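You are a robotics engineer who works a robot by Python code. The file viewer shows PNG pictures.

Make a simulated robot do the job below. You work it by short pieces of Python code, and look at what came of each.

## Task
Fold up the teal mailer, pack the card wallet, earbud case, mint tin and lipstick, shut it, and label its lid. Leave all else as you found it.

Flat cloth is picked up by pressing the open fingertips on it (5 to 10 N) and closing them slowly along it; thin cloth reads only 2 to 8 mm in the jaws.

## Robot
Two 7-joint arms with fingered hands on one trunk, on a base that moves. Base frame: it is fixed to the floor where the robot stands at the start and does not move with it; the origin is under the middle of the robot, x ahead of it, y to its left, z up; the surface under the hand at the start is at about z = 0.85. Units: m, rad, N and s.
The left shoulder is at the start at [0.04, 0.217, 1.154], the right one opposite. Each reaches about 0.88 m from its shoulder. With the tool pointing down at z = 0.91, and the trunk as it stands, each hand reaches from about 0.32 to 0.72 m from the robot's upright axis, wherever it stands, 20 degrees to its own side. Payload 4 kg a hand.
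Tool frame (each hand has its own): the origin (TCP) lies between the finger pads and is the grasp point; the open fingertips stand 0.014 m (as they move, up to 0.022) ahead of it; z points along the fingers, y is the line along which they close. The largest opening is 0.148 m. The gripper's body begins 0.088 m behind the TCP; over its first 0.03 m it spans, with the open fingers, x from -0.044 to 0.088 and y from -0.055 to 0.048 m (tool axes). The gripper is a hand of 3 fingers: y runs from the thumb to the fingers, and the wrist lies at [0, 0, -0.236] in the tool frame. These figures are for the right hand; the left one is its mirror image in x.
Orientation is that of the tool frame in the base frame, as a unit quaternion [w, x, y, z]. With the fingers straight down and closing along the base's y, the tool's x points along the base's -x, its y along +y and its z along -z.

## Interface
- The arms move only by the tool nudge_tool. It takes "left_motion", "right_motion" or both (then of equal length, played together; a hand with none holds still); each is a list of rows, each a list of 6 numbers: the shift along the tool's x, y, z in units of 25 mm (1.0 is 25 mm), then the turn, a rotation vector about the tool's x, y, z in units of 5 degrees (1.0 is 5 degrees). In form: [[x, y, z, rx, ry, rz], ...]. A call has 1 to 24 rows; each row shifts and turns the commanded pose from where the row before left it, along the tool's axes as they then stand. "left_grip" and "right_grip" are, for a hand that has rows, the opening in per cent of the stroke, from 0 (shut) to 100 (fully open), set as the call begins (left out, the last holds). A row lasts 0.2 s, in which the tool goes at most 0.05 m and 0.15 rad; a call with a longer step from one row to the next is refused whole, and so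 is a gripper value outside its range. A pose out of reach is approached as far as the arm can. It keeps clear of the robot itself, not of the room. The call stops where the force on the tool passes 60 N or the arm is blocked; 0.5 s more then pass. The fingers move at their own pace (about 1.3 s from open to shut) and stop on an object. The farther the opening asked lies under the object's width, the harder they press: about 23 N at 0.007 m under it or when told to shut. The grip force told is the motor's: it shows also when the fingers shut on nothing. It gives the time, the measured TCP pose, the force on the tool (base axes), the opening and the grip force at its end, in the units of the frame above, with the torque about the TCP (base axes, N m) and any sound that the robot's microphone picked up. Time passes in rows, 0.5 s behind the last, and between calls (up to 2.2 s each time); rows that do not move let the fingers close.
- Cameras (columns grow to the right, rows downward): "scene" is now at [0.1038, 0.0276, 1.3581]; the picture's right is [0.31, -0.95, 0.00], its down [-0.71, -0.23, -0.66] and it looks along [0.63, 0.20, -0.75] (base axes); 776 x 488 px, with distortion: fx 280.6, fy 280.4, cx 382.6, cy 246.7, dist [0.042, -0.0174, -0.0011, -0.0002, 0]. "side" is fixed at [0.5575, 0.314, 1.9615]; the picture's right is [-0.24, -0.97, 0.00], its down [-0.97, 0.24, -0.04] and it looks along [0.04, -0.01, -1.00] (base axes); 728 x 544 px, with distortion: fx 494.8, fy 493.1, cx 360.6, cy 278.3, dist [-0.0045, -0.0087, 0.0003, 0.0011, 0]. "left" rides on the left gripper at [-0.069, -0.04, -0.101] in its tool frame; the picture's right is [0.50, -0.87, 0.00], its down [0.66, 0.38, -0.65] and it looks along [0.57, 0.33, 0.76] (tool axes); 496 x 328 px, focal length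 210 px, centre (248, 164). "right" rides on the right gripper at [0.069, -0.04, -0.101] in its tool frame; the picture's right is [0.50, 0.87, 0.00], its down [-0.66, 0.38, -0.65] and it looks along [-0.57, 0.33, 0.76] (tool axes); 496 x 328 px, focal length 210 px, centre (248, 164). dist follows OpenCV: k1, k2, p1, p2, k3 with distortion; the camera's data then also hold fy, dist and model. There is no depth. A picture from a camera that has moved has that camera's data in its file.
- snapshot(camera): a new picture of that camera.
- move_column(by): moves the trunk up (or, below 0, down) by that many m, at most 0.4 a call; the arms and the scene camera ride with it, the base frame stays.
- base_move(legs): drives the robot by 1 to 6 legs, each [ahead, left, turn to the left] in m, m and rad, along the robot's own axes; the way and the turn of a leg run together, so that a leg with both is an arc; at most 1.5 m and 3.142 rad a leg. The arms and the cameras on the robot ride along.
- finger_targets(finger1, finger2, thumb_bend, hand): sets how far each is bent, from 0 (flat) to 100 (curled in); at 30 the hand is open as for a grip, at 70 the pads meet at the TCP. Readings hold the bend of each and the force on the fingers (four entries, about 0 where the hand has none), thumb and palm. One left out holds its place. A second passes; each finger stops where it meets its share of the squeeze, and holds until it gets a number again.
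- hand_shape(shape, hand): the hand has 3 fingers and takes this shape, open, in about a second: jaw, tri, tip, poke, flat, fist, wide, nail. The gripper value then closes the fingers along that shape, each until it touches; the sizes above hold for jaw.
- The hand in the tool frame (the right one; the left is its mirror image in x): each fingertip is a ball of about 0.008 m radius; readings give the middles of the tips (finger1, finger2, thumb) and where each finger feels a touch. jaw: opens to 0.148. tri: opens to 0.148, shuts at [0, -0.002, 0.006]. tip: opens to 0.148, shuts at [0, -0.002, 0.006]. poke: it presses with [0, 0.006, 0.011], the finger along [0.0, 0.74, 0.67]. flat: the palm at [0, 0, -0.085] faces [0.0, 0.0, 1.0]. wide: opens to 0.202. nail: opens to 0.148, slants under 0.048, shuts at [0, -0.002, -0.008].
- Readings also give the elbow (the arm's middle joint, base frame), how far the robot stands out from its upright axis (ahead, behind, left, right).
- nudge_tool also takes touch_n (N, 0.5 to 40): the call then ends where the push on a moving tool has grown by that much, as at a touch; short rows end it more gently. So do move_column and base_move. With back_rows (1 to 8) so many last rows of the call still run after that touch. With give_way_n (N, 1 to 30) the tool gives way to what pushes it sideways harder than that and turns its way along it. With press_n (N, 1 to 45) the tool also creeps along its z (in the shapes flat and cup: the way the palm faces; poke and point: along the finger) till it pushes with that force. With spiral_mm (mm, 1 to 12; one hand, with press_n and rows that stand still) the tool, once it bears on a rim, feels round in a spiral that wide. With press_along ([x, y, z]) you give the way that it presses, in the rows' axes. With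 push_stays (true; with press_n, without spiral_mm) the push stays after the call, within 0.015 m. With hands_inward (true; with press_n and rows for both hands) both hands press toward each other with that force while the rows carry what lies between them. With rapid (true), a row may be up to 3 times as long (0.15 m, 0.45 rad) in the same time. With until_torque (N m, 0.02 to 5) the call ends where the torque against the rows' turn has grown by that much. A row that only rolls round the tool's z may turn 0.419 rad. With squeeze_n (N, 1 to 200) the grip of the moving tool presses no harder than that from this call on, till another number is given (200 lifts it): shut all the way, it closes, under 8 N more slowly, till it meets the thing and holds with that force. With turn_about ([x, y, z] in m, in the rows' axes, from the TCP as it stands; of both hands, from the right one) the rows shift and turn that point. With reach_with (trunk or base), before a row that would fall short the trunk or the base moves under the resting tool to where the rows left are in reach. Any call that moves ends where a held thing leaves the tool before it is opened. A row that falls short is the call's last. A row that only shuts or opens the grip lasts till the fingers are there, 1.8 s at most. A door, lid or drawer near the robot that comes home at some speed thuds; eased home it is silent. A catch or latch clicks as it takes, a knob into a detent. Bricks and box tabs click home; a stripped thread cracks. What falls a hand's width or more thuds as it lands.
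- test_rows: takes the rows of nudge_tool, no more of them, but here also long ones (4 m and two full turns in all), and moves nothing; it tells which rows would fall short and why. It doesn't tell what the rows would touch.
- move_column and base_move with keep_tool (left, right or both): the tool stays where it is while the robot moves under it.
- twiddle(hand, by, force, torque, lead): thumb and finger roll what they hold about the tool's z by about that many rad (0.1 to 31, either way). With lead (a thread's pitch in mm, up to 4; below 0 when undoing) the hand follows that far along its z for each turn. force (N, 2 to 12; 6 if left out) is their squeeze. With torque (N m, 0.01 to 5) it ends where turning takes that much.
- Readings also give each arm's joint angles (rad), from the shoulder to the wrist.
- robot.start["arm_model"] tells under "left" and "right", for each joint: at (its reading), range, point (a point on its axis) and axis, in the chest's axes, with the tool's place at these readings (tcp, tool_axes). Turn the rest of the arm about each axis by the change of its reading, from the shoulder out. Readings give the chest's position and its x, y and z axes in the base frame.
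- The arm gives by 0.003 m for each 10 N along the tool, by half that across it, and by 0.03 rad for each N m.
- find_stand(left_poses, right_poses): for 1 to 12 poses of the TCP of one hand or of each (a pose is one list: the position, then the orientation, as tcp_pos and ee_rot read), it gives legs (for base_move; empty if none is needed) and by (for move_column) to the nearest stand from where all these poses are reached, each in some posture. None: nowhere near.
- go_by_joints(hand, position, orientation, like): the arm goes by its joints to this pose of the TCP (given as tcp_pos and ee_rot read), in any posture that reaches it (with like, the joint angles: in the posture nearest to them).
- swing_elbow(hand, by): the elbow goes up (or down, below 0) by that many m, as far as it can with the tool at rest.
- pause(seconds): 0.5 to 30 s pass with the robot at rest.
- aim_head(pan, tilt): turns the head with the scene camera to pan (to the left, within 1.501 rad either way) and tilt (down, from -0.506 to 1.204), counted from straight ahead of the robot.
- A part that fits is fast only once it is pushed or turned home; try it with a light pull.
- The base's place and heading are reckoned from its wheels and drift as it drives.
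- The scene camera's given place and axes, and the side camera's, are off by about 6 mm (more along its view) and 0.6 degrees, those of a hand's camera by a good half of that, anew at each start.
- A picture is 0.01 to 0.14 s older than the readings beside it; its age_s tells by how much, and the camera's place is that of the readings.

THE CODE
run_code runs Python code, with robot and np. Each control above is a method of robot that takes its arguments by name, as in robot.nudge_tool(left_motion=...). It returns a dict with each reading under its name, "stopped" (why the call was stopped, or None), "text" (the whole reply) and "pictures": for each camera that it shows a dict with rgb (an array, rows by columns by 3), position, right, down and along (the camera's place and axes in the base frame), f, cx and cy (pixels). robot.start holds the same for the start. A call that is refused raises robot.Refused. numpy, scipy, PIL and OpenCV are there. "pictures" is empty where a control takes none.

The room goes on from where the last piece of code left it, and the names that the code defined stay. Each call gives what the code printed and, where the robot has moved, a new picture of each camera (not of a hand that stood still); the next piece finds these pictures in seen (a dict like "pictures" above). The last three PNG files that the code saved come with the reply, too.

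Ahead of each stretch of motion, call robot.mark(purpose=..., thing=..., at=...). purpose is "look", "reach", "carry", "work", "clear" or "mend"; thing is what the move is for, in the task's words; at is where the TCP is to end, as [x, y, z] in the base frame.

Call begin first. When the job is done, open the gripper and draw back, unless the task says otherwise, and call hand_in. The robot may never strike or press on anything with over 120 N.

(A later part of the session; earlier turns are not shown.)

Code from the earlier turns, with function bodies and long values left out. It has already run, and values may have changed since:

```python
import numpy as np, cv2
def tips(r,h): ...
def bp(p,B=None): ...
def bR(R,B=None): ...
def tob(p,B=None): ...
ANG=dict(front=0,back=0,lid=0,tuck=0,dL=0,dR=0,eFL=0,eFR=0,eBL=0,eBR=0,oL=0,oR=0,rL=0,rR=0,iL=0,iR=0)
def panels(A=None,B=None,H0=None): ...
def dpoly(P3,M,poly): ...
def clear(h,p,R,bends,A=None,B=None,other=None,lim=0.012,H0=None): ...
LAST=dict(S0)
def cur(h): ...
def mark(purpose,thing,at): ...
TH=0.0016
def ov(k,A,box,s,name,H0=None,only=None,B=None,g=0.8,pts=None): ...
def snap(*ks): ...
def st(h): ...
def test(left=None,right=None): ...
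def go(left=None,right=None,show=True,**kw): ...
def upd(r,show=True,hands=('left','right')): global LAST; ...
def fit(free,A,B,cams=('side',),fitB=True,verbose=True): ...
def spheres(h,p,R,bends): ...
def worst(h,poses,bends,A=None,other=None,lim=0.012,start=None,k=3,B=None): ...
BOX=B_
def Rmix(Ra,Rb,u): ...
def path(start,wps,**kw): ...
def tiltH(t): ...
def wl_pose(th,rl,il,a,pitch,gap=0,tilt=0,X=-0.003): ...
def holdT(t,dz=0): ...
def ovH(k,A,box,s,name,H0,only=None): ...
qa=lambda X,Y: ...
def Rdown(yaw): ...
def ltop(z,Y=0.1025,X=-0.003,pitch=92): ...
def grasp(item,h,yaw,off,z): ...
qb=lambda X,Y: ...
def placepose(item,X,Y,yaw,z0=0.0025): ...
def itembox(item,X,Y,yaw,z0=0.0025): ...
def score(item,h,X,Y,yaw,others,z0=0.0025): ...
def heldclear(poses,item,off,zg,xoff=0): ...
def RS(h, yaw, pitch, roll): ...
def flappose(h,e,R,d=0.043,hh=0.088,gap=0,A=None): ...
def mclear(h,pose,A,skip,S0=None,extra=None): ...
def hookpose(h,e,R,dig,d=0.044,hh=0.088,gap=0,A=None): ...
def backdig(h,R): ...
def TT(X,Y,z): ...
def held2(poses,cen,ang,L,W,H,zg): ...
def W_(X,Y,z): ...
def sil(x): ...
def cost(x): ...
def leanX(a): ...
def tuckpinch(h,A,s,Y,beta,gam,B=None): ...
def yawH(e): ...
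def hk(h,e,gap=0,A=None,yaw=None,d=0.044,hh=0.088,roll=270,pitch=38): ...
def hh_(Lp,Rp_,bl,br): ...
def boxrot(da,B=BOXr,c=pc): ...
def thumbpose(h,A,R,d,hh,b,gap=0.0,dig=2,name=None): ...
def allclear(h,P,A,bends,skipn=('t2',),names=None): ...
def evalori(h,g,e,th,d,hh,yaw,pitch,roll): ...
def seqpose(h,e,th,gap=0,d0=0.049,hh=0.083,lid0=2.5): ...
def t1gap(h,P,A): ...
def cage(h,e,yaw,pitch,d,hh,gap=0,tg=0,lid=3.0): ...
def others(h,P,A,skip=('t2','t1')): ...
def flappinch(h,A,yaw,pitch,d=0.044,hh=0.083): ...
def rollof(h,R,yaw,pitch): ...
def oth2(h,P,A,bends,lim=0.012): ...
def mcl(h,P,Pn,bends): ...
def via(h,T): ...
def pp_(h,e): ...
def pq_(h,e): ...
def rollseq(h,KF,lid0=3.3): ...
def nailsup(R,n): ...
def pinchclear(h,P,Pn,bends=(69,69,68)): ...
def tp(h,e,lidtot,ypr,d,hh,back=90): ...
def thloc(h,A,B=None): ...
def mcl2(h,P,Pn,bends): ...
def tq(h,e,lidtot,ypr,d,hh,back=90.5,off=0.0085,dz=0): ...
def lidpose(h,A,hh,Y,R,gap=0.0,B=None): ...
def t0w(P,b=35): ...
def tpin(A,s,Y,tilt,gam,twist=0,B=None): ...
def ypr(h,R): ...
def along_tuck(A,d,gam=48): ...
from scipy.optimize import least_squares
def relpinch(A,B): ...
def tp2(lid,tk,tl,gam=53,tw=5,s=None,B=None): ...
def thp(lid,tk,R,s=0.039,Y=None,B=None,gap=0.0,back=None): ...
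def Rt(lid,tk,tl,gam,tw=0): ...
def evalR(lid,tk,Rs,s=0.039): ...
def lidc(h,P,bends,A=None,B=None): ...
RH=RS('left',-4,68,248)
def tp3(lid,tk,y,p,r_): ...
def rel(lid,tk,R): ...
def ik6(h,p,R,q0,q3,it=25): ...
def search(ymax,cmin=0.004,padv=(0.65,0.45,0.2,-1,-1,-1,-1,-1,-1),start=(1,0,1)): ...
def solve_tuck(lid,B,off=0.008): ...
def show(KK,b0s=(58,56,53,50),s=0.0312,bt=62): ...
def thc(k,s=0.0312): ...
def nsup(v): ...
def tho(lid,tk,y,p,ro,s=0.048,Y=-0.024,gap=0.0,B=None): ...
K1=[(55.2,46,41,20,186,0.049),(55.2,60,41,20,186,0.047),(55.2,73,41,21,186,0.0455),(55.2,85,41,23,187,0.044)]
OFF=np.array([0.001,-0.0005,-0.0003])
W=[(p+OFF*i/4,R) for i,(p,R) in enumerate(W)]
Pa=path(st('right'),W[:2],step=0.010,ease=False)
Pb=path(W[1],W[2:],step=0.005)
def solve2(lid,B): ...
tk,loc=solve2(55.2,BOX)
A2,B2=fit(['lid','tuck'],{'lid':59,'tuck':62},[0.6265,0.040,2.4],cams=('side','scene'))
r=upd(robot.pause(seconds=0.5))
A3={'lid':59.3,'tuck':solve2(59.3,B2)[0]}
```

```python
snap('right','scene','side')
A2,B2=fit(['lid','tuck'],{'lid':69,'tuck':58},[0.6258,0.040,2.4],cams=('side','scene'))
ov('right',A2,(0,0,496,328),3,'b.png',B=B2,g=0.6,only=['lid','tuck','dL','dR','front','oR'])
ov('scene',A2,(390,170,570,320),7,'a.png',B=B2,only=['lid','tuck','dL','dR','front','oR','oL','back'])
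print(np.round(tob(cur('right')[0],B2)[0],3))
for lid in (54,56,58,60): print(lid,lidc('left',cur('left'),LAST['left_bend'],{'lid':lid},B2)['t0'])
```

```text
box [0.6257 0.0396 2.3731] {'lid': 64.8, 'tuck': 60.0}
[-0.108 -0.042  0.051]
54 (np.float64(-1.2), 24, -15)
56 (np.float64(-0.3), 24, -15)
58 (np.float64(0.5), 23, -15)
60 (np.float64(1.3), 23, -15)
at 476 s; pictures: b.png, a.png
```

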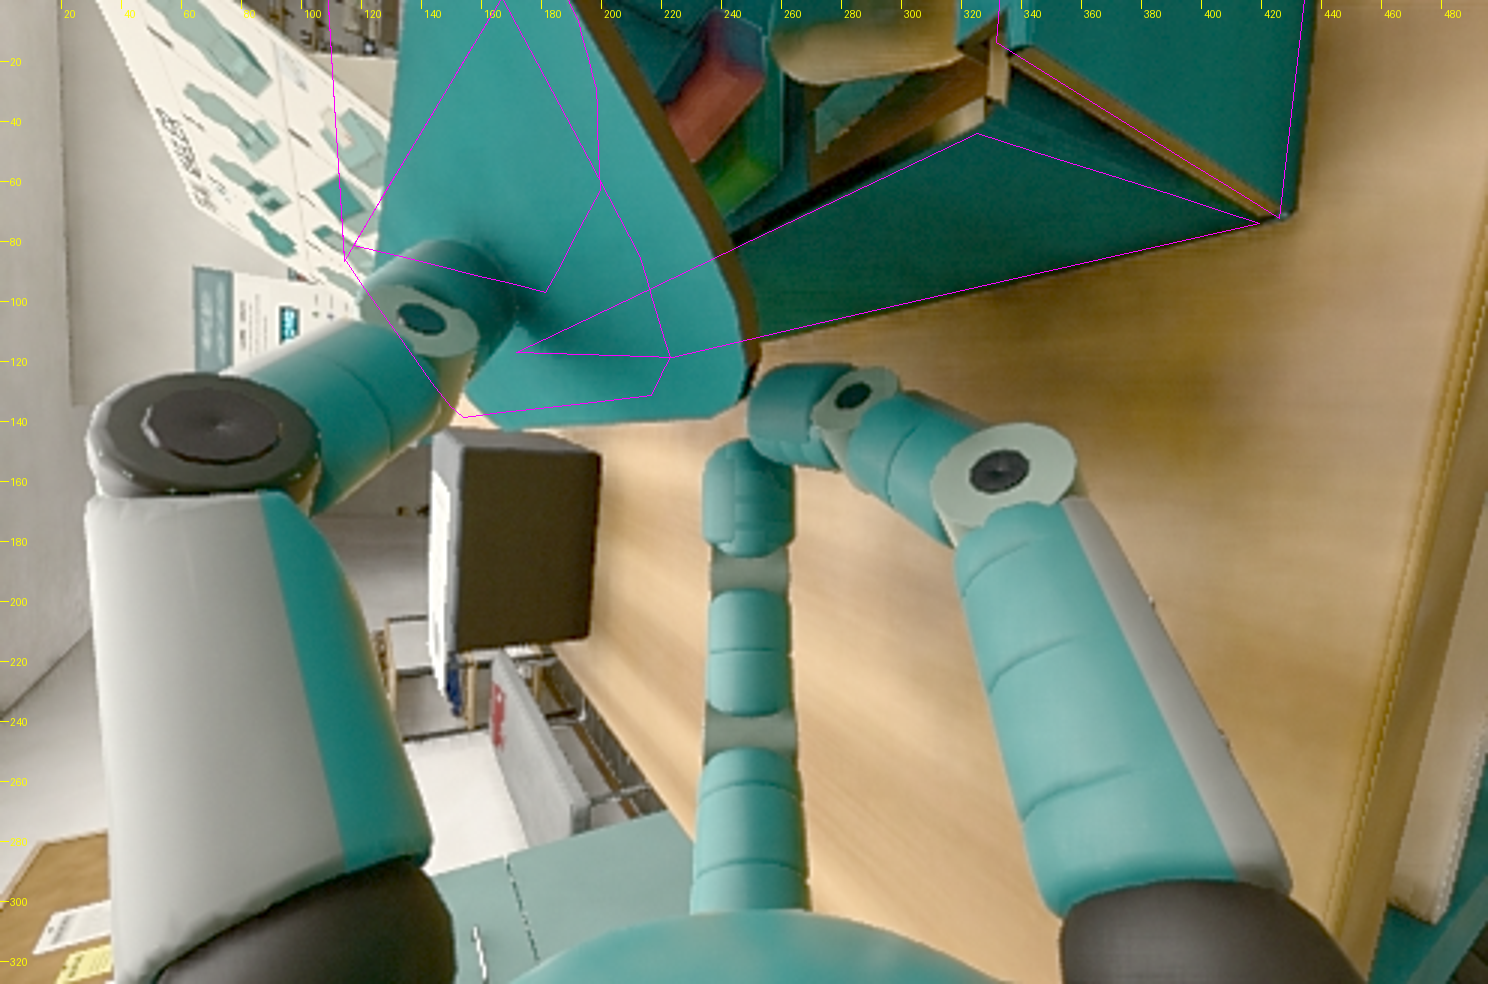

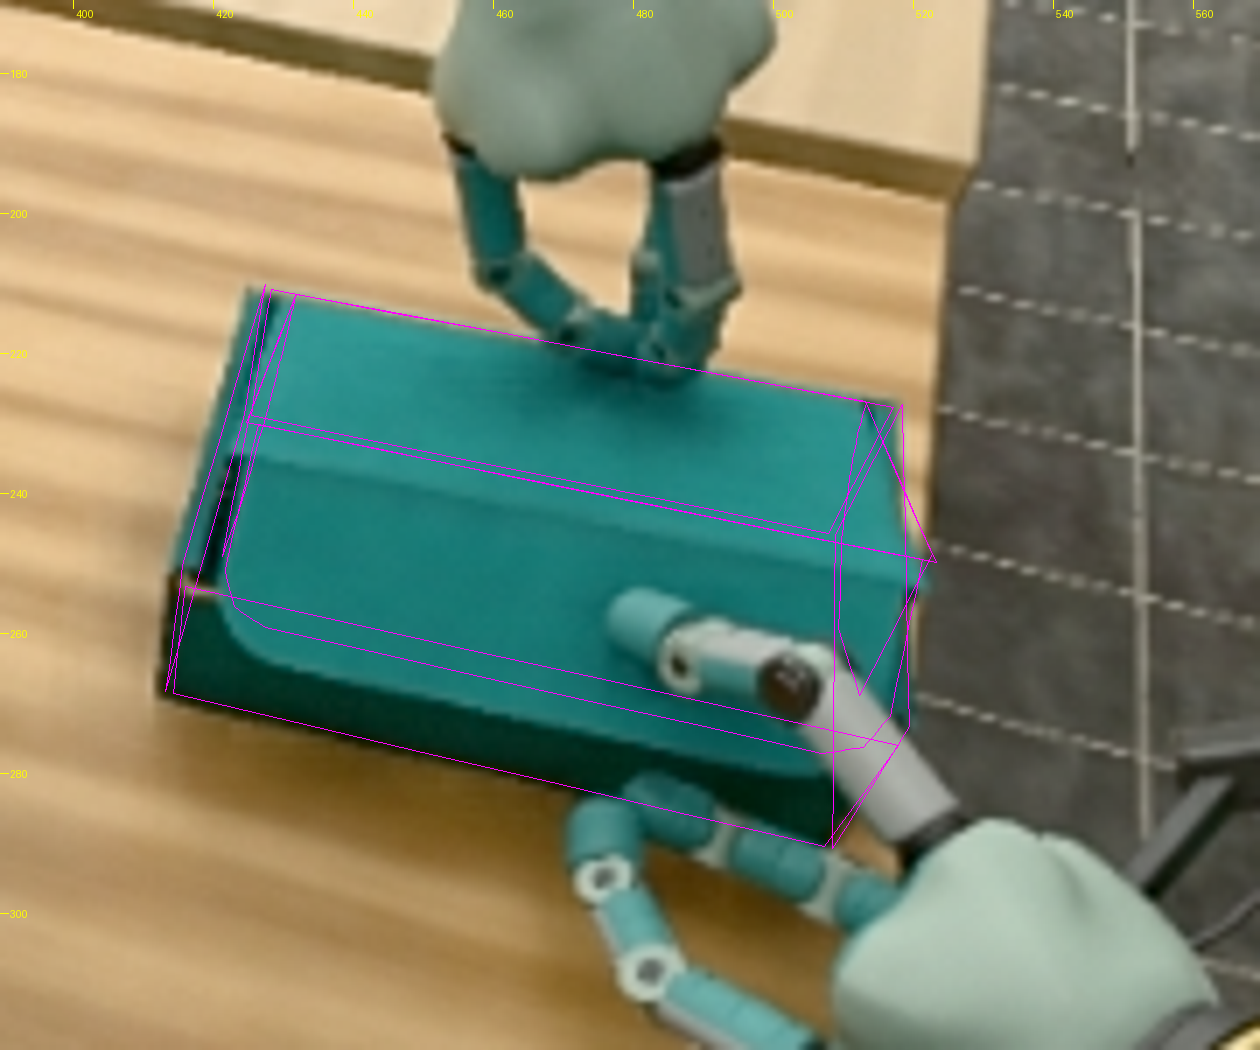

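```python
BOX[:]=[0.6257,0.0397,2.35]; ANG.update({'lid':68.5,'tuck':59})
XB=bR(np.eye(3))[:,0]; YB=bR(np.eye(3))[:,1]
TC=np.array([[0.007,0.004,0.006],[-0.007,0.004,0.006],[0,-0.008,0.006]]); RC=RS('right',38,34,200)
def clu(lid,tk,s,Y=-0.004,R=None,gap=0.0,B=None):
    R=RC if R is None else R; M,_=panels({'lid':lid,'tuck':tk},B)['tuck']; v=R.T@M[:3,2]
    ex_=(TC@v).max()-TC[0]@v
    return (M[:3,3]+M[:3,:3]@np.array([s,Y,-(0.0097+0.00125+ex_+gap)])-R@TC[0],R)
KK=[(55,46,0.049),(56,58,0.047),(57,70,0.045),(57.5,82,0.043),(58,94,0.041),(58.5,105,0.039),(62,106,0.039),(66,105,0.0385),(68,104,0.038)]
W=[clu(*k) for k in KK]
for k,w in zip(KK,W):
    A={'lid':k[0],'tuck':k[1]}; M=panels(A)['tuck'][0]; v=w[1].T@M[:3,2]
    print(k,np.round(tob(w[0])[0],3),'v',np.round(v,2),'tip',np.round(tob(M[:3,3]+0.058*M[:3,0])[0,[0,2]],4),clear('right',*w,[70,70,70],A,lim=0.008))
s0=st('right'); b0=tob(s0[0])[0]
WA=[(bp(b0+[-0.006,0.003,0.028]),Rmix(s0[1],RC,0.2)),(bp([-0.135,-0.028,0.108]),Rmix(s0[1],RC,0.55))]
WB=[(bp([-0.132,-0.014,0.150]),Rmix(s0[1],RC,0.9)),clu(55,46,0.056,gap=0.010)]
Pa=path(s0,WA,step=0.014); Pb=path(WA[-1],WB,step=0.018)
print(len(Pa),len(Pb),worst('right',Pb,[70,70,46],{'lid':55,'tuck':46},start=WA[-1],lim=0.012),worst('right',Pb,[70,70,70],{'lid':55,'tuck':46},start=WA[-1],lim=0.012))
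print(test(right=Pa+Pb+W))
```

```text
(55, 46, 0.049) [-0.099 -0.002  0.15 ] v [0.41 0.64 0.65] tip [-0.1005  0.1287] {'f0-tuck': 2, 't0-tuck': 3, 't1-tuck': 8}
(56, 58, 0.047) [-0.097 -0.002  0.137] v [0.52 0.46 0.72] tip [-0.0976  0.1143] {'f0-tuck': 3, 't0-tuck': 3}
(57, 70, 0.045) [-0.094 -0.002  0.126] v [0.61 0.25 0.75] tip [-0.092   0.1011] {'f0-tuck': 3, 't0-tuck': 3}
(57.5, 82, 0.043) [-0.088 -0.002  0.118] v [0.66 0.04 0.75] tip [-0.0838  0.0911] {'t0-tuck': 3, 'f0-tuck': 4, 't2-tuck': 7}
(58, 94, 0.041) [-0.081 -0.002  0.112] v [ 0.68 -0.17  0.71] tip [-0.0738  0.0831] {'t0-tuck': 3, 'f0-tuck': 4, 't2-tuck': 5}
(58.5, 105, 0.039) [-0.074 -0.002  0.108] v [ 0.68 -0.36  0.64] tip [-0.0636  0.0779] {'t2-tuck': 2, 't0-tuck': 2, 'f0-tuck': 4, 'f2-tuck': 6}
(62, 106, 0.039) [-0.076 -0.002  0.099] v [ 0.67 -0.43  0.61] tip [-0.0631  0.0697] {'t2-tuck': 2, 't0-tuck': 3, 'f0-tuck': 4, 'f2-tuck': 5}
(66, 105, 0.0385) [-0.078 -0.002  0.09 ] v [ 0.66 -0.48  0.58] tip [-0.0641  0.0607] {'t2-tuck': 2, 't0-tuck': 3, 'f0-tuck': 5, 'f2-tuck': 5, 'f0-front': 7, 't0-front': 8}
(68, 104, 0.038) [-0.08  -0.002  0.086] v [ 0.65 -0.49  0.57] tip [-0.0648  0.0562] {'t2-tuck': 2, 'f0-front': 3, 't0-front': 4, 'f2-tuck': 4, 't0-tuck': 4, 'f0-tuck': 5}
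6 5 {} {}
True
at 476 s; pictures: scene, side
```

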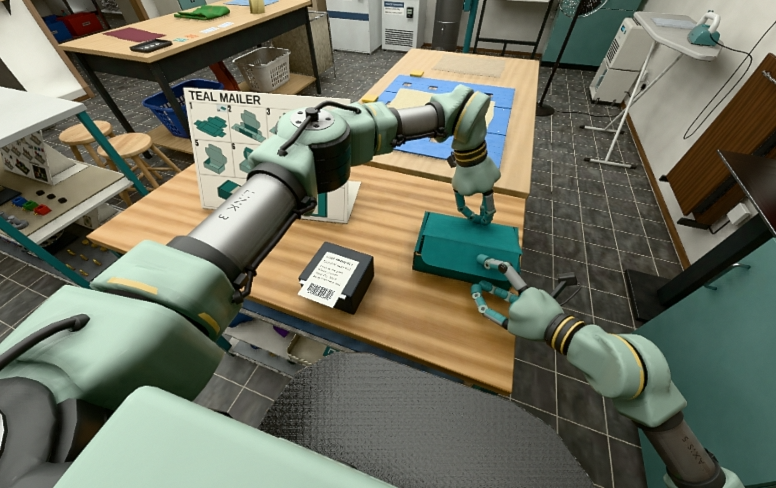

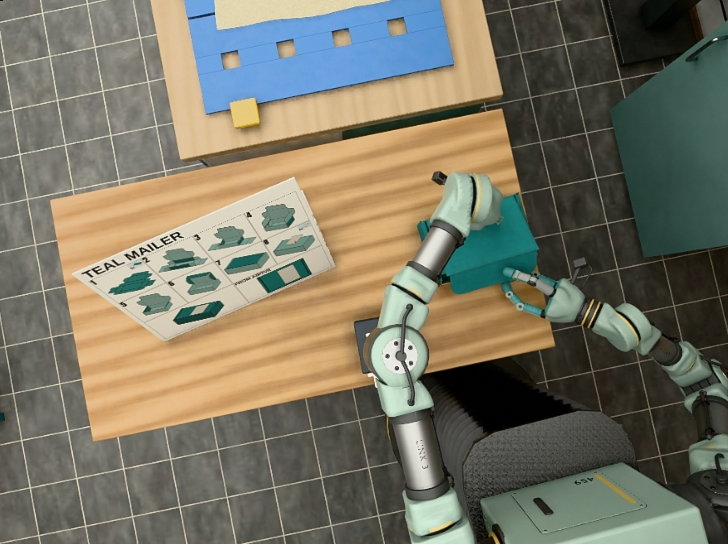

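```python
nin=panels({'lid':57})['lid'][0][:3,2]
p,R=st('left'); Lp=path(st('left'),[(p-nin*0.0012,R)],n=2)
mark('mend','teal mailer tuck flap',WB[-1][0])
r=go(left=Lp,right=Pa)
if not r['stopped']:
    Pb=path(st('right'),WB,step=0.016)
    r=go(right=Pb,right_grip=0)
print(r['right_fingertips'])
snap('right','scene','side')
A3={'lid':55.5,'tuck':46}
ov('right',A3,(0,0,496,328),3,'b.png',g=0.6,only=['lid','tuck','dL','dR','front','oR'])
ov('scene',A3,(390,170,570,320),7,'a.png',only=['lid','tuck','dL','dR','front','oR','oL','back'])
ov('side',A3,(410,180,580,310),7,'c.png',only=['lid','tuck','dL','dR','front','oR','oL'])
```

```text
t 478.3 stopped: None
  left p [0.6807, 0.0216, 0.9459] F [1.5, 0.5, 1.2] T [-0.02, -0.02, -0.04] gap 0.0001 bend [71.0, 70.0, 70.0] ff [0.0, 0.1, 0.0, 0.0, 0.0, 0.0] q [ 1.59  0.1  -1.67  0.9  -1.64  1.46 -0.07]
  right p [0.4921, 0.007, 0.9604] F [0.6, 0.2, 0.3] T [-0.01, 0.03, 0.02] gap 0.0598 bend [70.0, 69.0, 38.0] ff [0.0, 0.1, 0.0, 0.1, 0.0, 0.0] q [ 0.46  0.63 -0.58  2.45 -2.78  1.41  0.09]
   left miss mm [ 0.  -1.4  0.8] deg [0.  0.1 0.1] elbow [0.4529, 0.2828, 1.1859]
   right miss mm [0.1 0.8 1.4] deg [ 0.   0.  -0.1] elbow [0.2585, -0.3603, 0.9226]
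t 480.1 stopped: None
  ( left [0.6807, 0.0216, 0.946] F [1.2, -0.3, 2.2] )
  right p [0.5171, 0.0331, 1.0093] F [0.3, -0.4, 0.2] T [-0.01, 0.02, -0.01] gap 0.0236 bend [70.0, 70.0, 55.0] ff [0.0, 0.1, 0.0, 0.1, 0.0, 0.0] q [ 0.75  0.54 -0.65  2.38 -2.74  1.68  0.18]
   right miss mm [-0.9 -0.2  0.3] deg [0.1 0.  0.1] elbow [0.3386, -0.3266, 0.9609]
[[0.0061, 0.0023, 0.0069], [-0.0069, 0.0015, 0.0074], [-0.0005, -0.0353, 0.0057]]
at 481 s; pictures: scene, right, side, b.png, a.png, c.png
```

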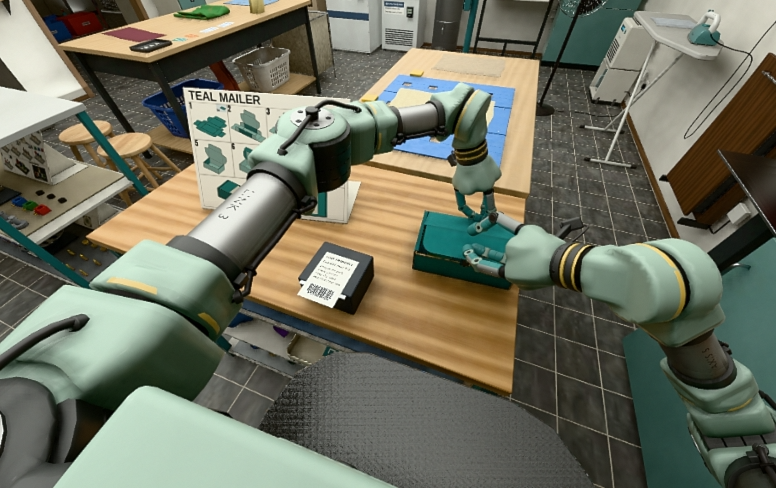

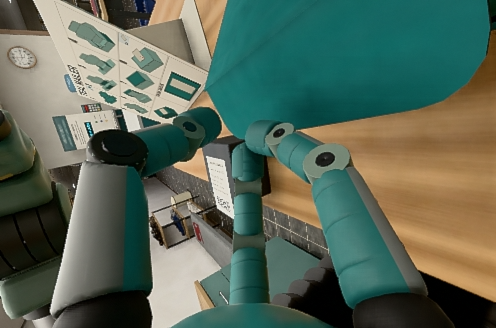

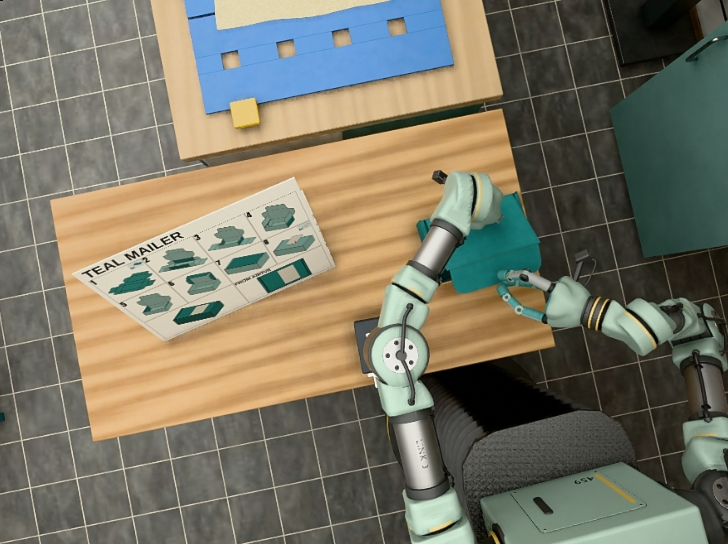

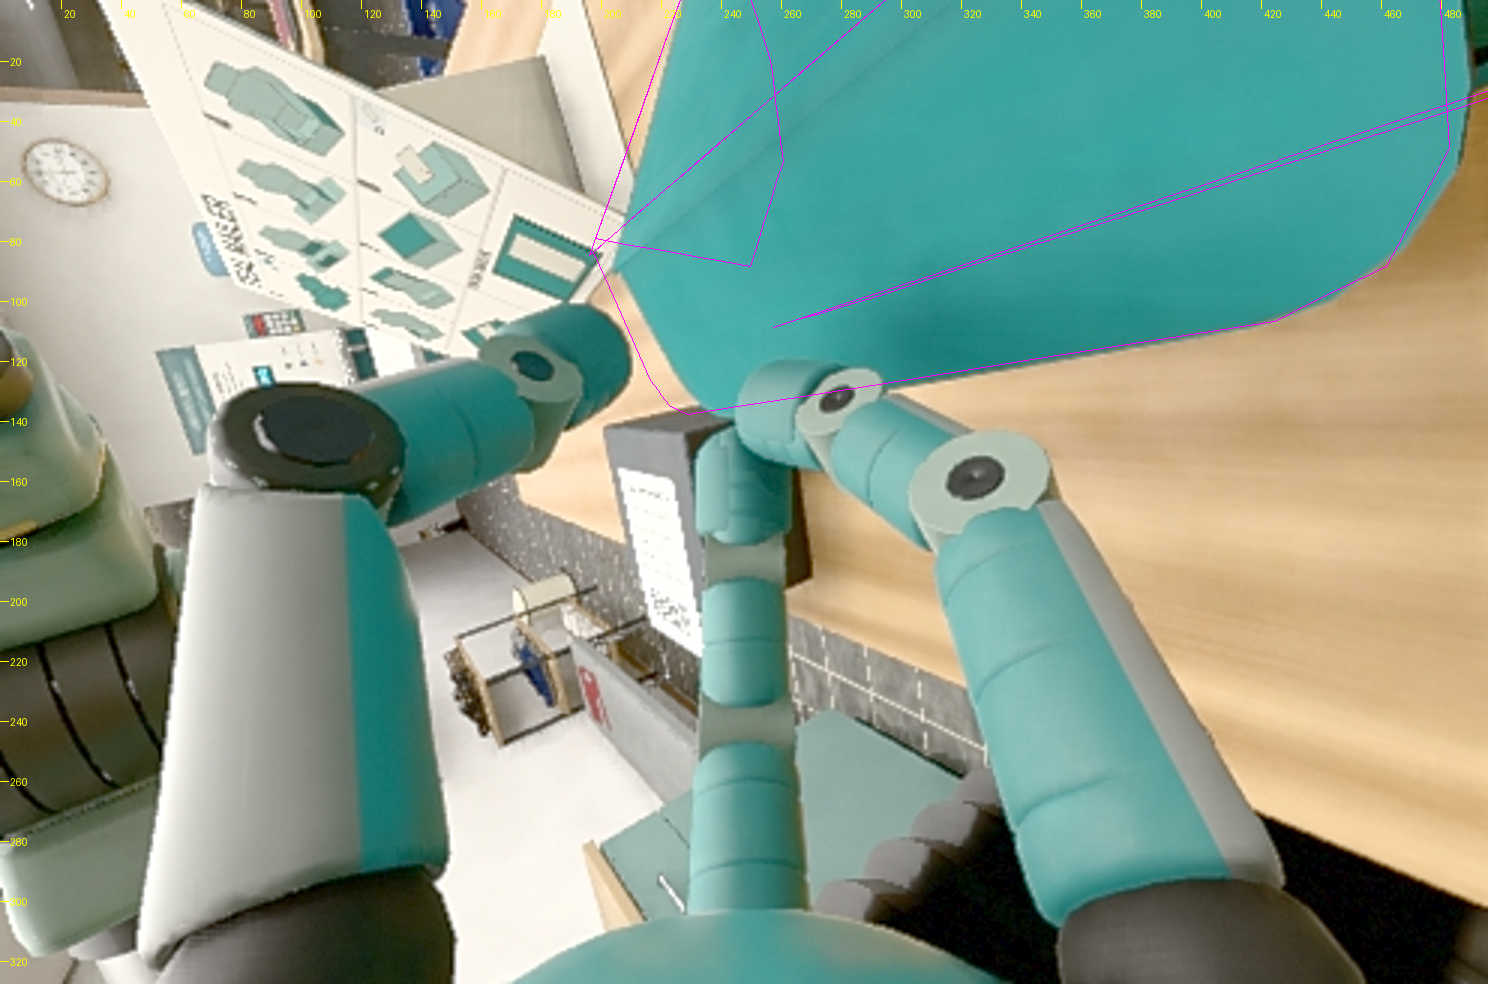

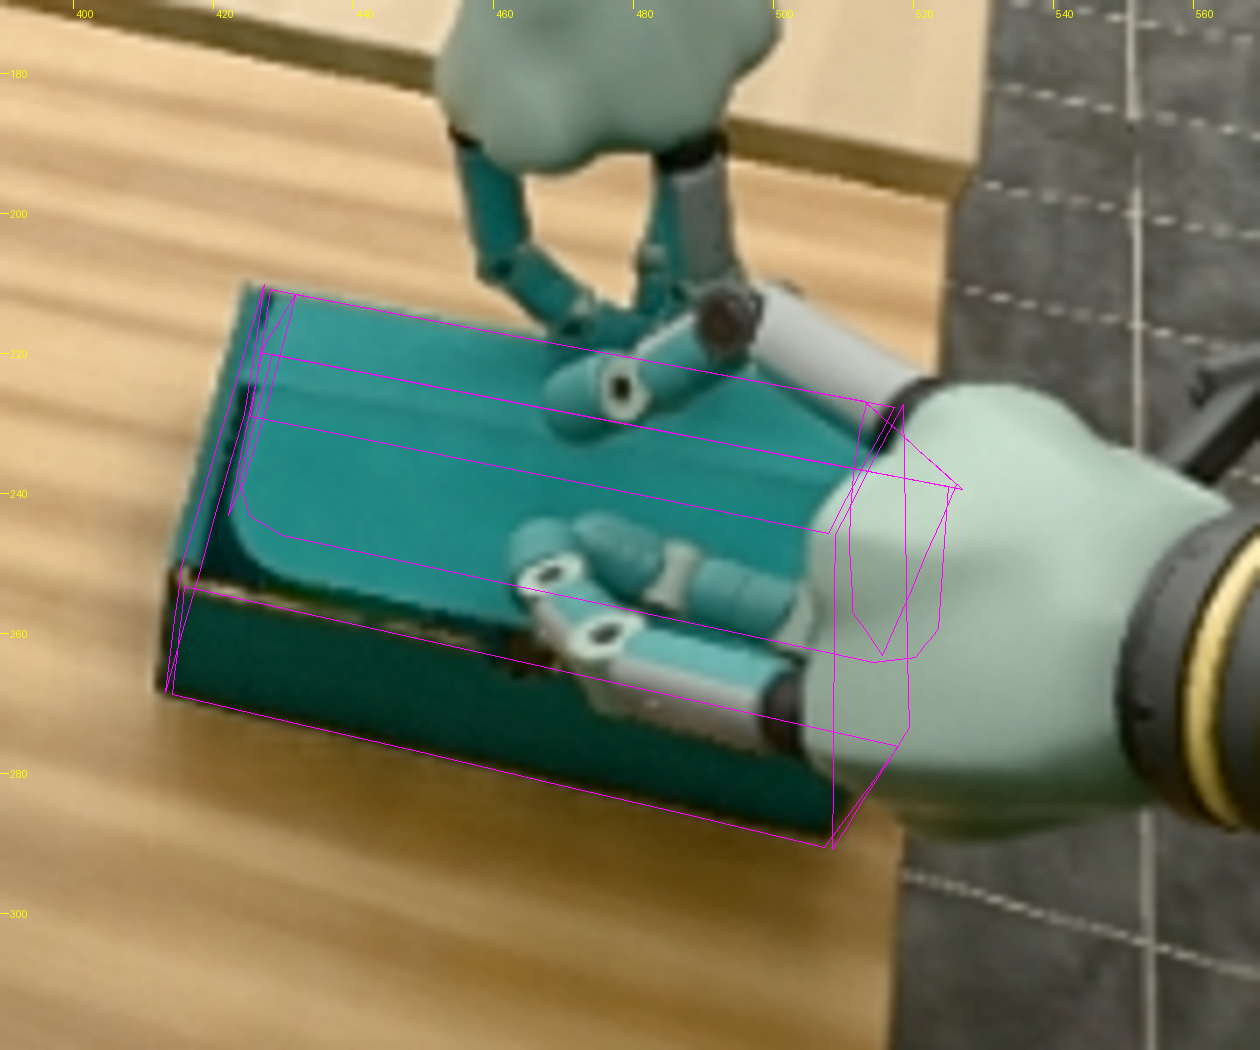

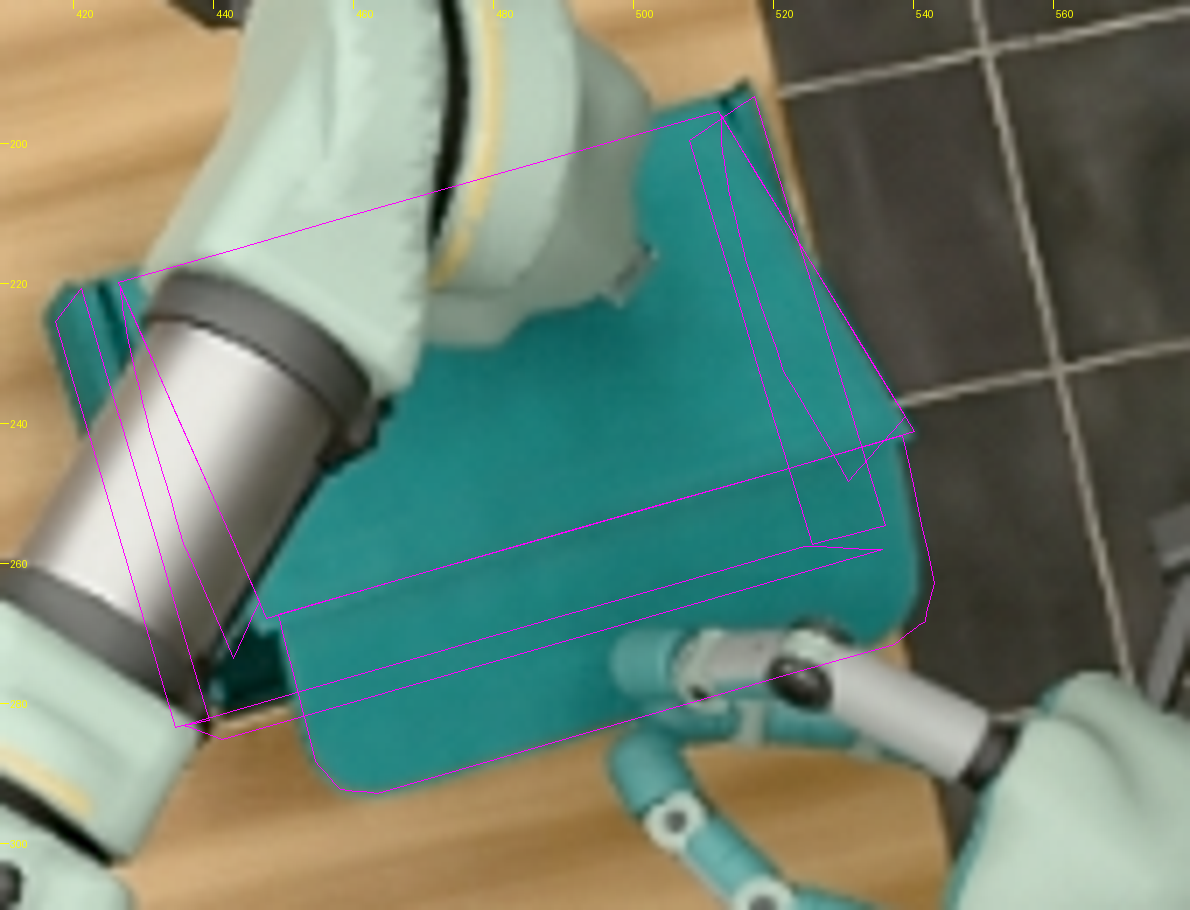

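```python
snap('right','scene','side')
BOX[:]=[0.6270,0.0410,2.6]; ANG.update({'lid':59.2,'tuck':46})
XB=bR(np.eye(3))[:,0]; YB=bR(np.eye(3))[:,1]
ov('right',{},(0,0,496,328),3,'b.png',g=0.6,only=['lid','tuck','dL','dR','front','oR'])
ov('scene',{},(390,170,570,320),7,'a.png',only=['lid','tuck','dL','dR','front','oR','oL','back'])
snap('left'); ov('left',{},(0,0,496,328),3,'c.png',only=['lid','tuck','back','oR'])
print(lidc('left',cur('left'),LAST['left_bend']))
def mind(h,P,b,names,A=None):
    S,N=spheres(h,*P,b); Pn=panels(A); o=[]
    for n in names:
        d=dpoly(S[:,:3],*Pn[n])-S[:,3]-TH/2; i=d.argmin(); o.append((round(1000*d[i],1),N[i]+'-'+n,np.round(tob(S[i,:3])[0],4)))
    return o
for X in (0.082,0.084,0.086):
  for z in (0.058,0.064):
    P=(bp([X,0.0,z]),RH); print(X,z,mind('left',P,[70,70,70],('lid','back')))
```

```text
{'t0': (np.float64(1.7), 24, -17), 't1': (np.float64(3.0), 30, -28), 't2': (np.float64(9.0), 19, -27), 'f0': (np.float64(4.5), 27, -8), 'f1': (np.float64(7.0), 39, -29), 'f2': (np.float64(17.0), 20, -25), 'cam': (np.float64(98.6), 7, 65), 'palm': (np.float64(65.0), 97, 28)}
0.082 0.058 [(np.float64(-6.1), 'f1-lid', array([ 0.0652, -0.0082,  0.071 ])), (np.float64(-6.3), 'f1-back', array([ 0.0708, -0.007 ,  0.0628]))]
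0.082 0.064 [(np.float64(-5.1), 'f1-lid', array([ 0.0708, -0.007 ,  0.0688])), (np.float64(-5.1), 'f1-back', array([ 0.0708, -0.007 ,  0.0688]))]
0.084 0.058 [(np.float64(-5.1), 'f1-lid', array([ 0.0672, -0.0082,  0.071 ])), (np.float64(-4.4), 'f1-back', array([ 0.0672, -0.0082,  0.071 ]))]
0.084 0.064 [(np.float64(-3.4), 'f1-lid', array([ 0.0728, -0.007 ,  0.0688])), (np.float64(-3.4), 'f1-back', array([ 0.0728, -0.007 ,  0.0688]))]
0.086 0.058 [(np.float64(-4.1), 'f1-lid', array([ 0.0692, -0.0082,  0.071 ])), (np.float64(-4.0), 'f1-back', array([ 0.0692, -0.0082,  0.071 ]))]
0.086 0.064 [(np.float64(-1.6), 'f1-lid', array([ 0.0748, -0.007 ,  0.0688])), (np.float64(-1.6), 'f1-back', array([ 0.0748, -0.007 ,  0.0688]))]
at 481 s; pictures: b.png, a.png, c.png
```

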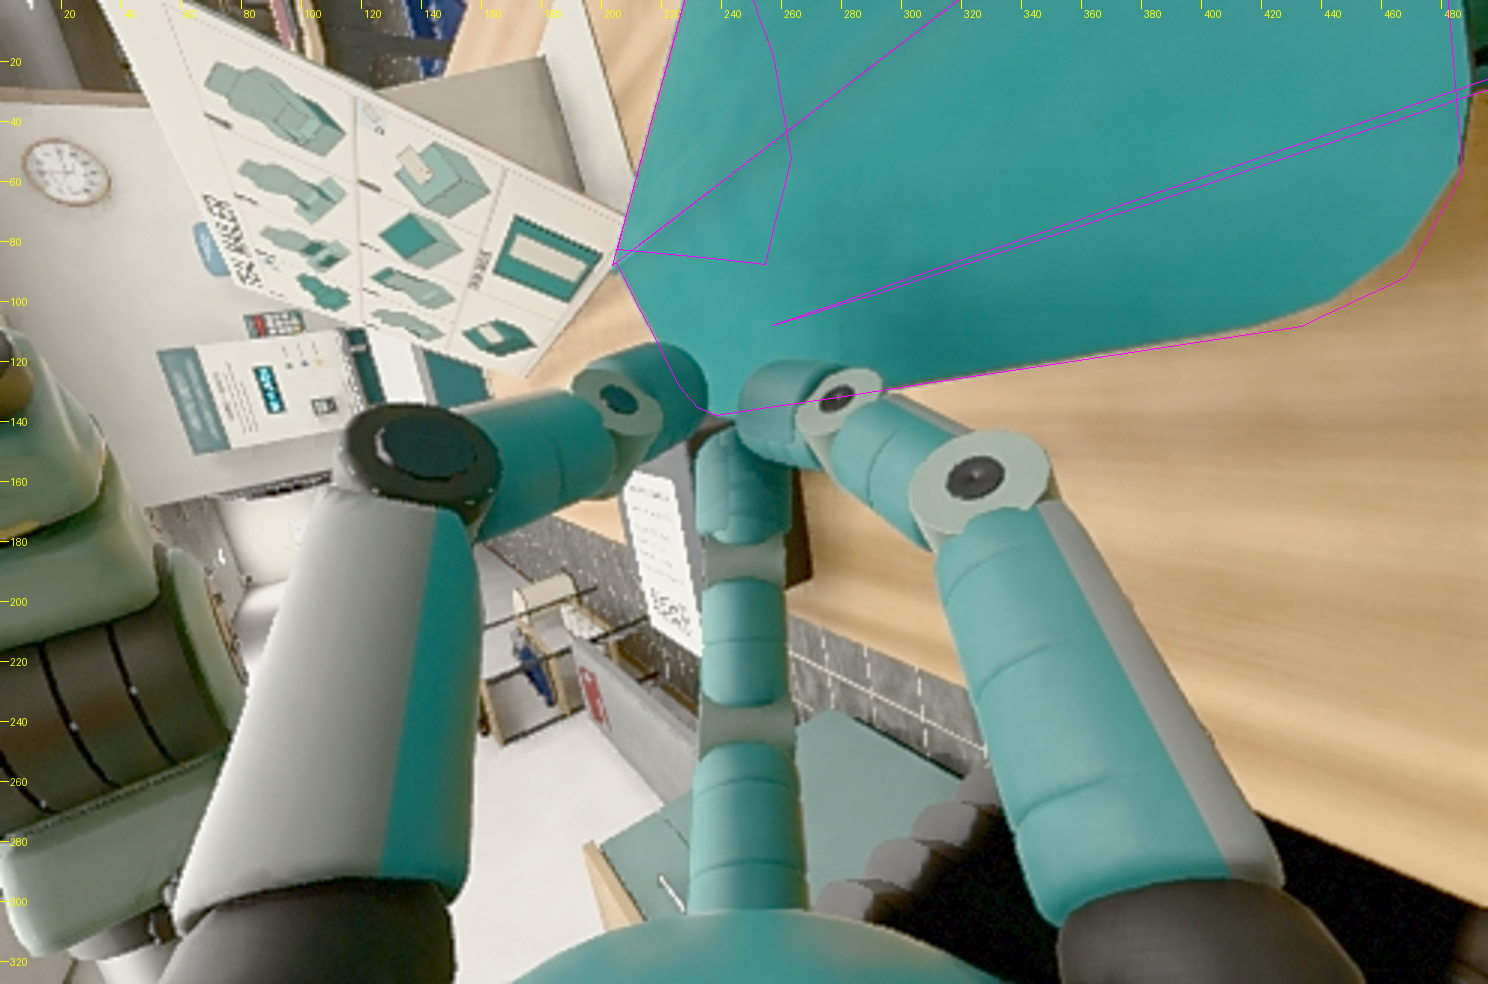

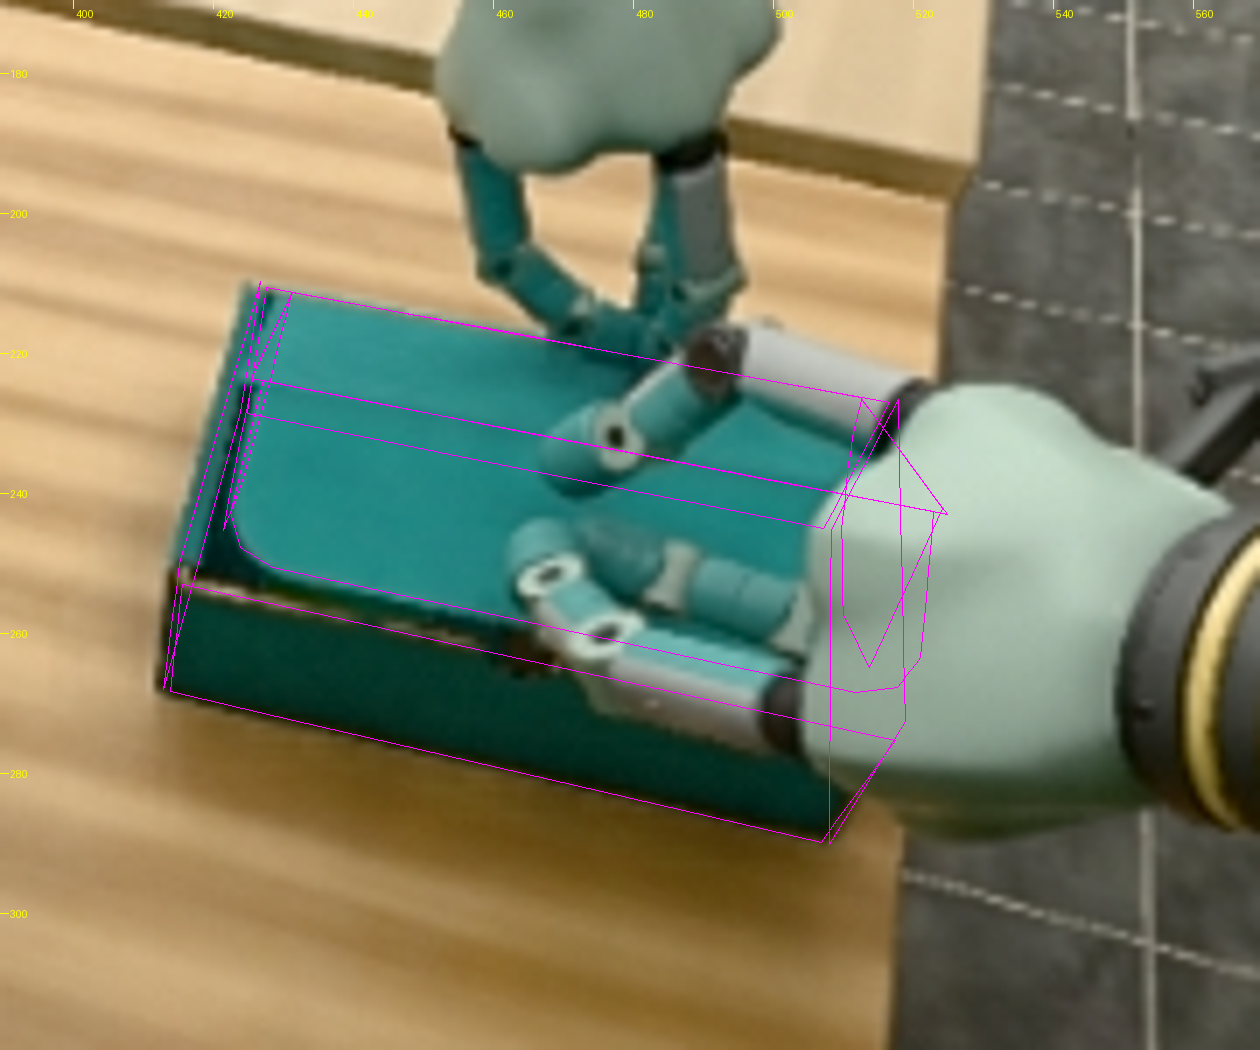

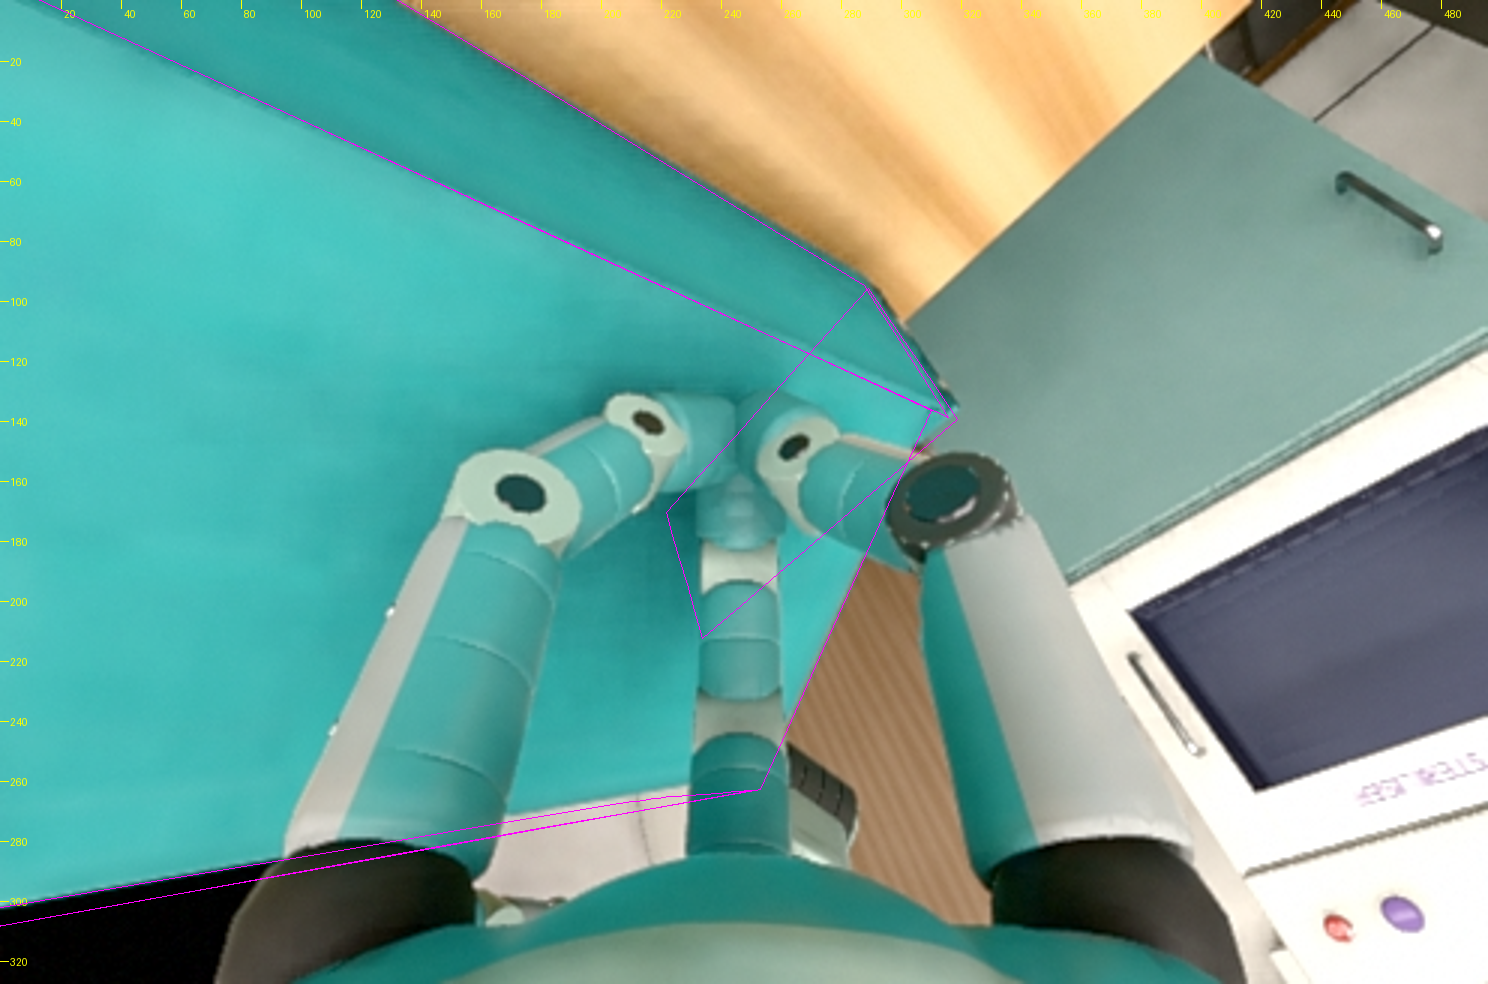

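```python
from scipy.optimize import brentq
RH2=RS('left',-3,68,248)
f=lambda X:min(o[0] for o in mind('left',(bp([X,0.001,0.068]),RH2),[70,70,70],('lid','back')))-0.8
XH=brentq(f,0.08,0.1,xtol=1e-4); PH=(bp([XH,0.001,0.068]),RH2); print(XH,mind('left',PH,[70,70,70],('lid','back')))
sl=st('left'); bl=tob(sl[0])[0]; print(np.round(bl,4))
WL=[(bp(bl+[0.008,0.004,0.001]),Rmix(sl[1],RH2,0.3)),(bp([XH-0.004,-0.002,0.084]),RH2),(bp([XH+0.002,0.001,0.072]),RH2),PH]
Lp=path(sl,WL,step=0.010); print(len(Lp),worst('left',Lp,[70,70,70],lim=0.004))
OFF=np.zeros(3)
def cl2(lid,tk,s,ex=0.0015): return clu(lid,tk,s,gap=-ex)
WR=[clu(59.2,46,0.051,gap=0.004),cl2(59.2,47,0.051),cl2(59.4,59,0.049)]
Pr=path(st('right'),WR,step=0.007); print(len(Pr))
Lp2=[sl]*(len(Pr)-1)+Lp
print(test(Lp2,Pr))
```

```text
0.08650065598181747 [(np.float64(0.8), 'f1-lid', array([ 0.0751, -0.0058,  0.0728])), (np.float64(0.8), 'f1-back', array([ 0.0751, -0.0058,  0.0728]))]
[ 0.0528 -0.0208  0.0945]
7 {'f1-back': (1, 6), 'f1-lid': (1, 6), 't0-lid': (2, 0), 't1-lid': (3, 0), 't1-back': (4, 6)}
6
True
at 481 s; pictures: scene, right, side
```

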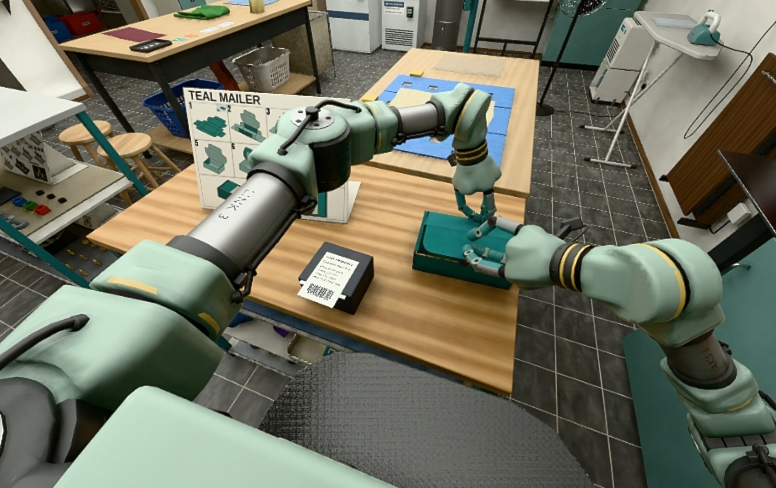

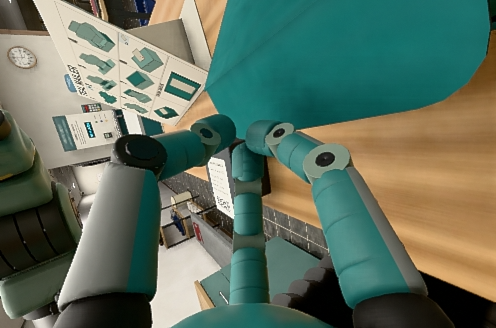

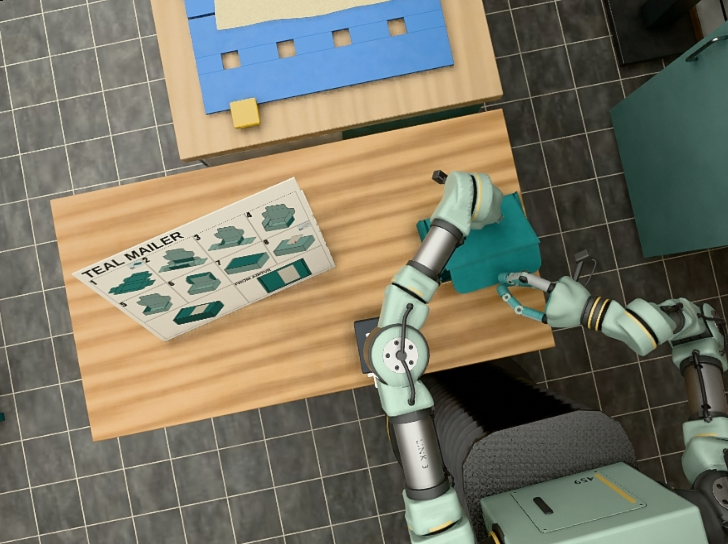

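```python
Lp2=[sl]*3+Lp
mark('work','teal mailer tuck flap',WR[-1][0])
r=go(left=Lp2,right=Pr)
print(r['right_fingertips'],r.get('right_touch'))
def solve3(lid,B=None):
    T=tips(LAST,'right')
    def f(x):
        M=panels({'lid':lid,'tuck':x[0]},B)['tuck'][0]; return [((T-M[:3,3])@M[:3,2]).max()+0.0097+0.00125]
    x=least_squares(f,[80.]).x[0]; M=panels({'lid':lid,'tuck':x},B)['tuck'][0]
    return round(float(x),1),np.round(M[:3,:3].T@(T[0]-M[:3,3]),4)
def look3(lid,B=None,tk=None):
    snap('right','scene','side'); t,loc=solve3(lid,B); print(lid,t,loc); A3={'lid':lid,'tuck':tk or t}
    ov('right',A3,(0,0,496,328),3,'b.png',B=B,g=0.6,only=['lid','tuck','dL','dR','front','oR'])
    ov('scene',A3,(390,170,570,320),7,'a.png',B=B,only=['lid','tuck','dL','dR','front','oR','oL','back'])
    ov('side',A3,(410,180,580,310),7,'c.png',B=B,only=['lid','tuck','dL','dR','front','oR','oL'])
look3(59.6)
```

```text
t 483.7 stopped: None
  left p [0.717, 0.0447, 0.9196] F [-0.1, 0.8, -0.5] T [-0.02, -0.01, 0.0] gap 0.0001 bend [71.0, 70.0, 70.0] ff [0.0, 0.1, 0.1, 0.0, 0.1, 0.0] q [ 1.53 -0.03 -1.69  0.48 -1.59  1.56 -0.42]
  right p [0.5286, 0.0361, 0.9802] F [-0.7, -0.7, 0.6] T [-0.04, 0.01, -0.01] gap 0.0 bend [71.0, 71.0, 70.0] ff [1.1, 0.0, 0.0, 0.1, 0.0, 0.0] q [ 0.68  0.53 -0.66  2.31 -2.76  1.59  0.14]
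   left miss mm [ 3.6 -1.2  0.6] deg [-0.1  0.1  0.1] elbow [0.4525, 0.2399, 1.1648]
   right miss mm [2.9 1.7 4.6] deg [0.1 0.  0.1] elbow [0.3216, -0.3245, 0.9418]
[[0.0055, 0.0028, 0.0063], [-0.0043, 0.0035, 0.0065], [0.0011, -0.0056, 0.0055]] [[0.024, 0.0137, -0.0021], None, None]
59.6 55.7 [ 0.0439 -0.0009 -0.0109]
at 484 s; pictures: scene, right, left, side, b.png, a.png, c.png
```

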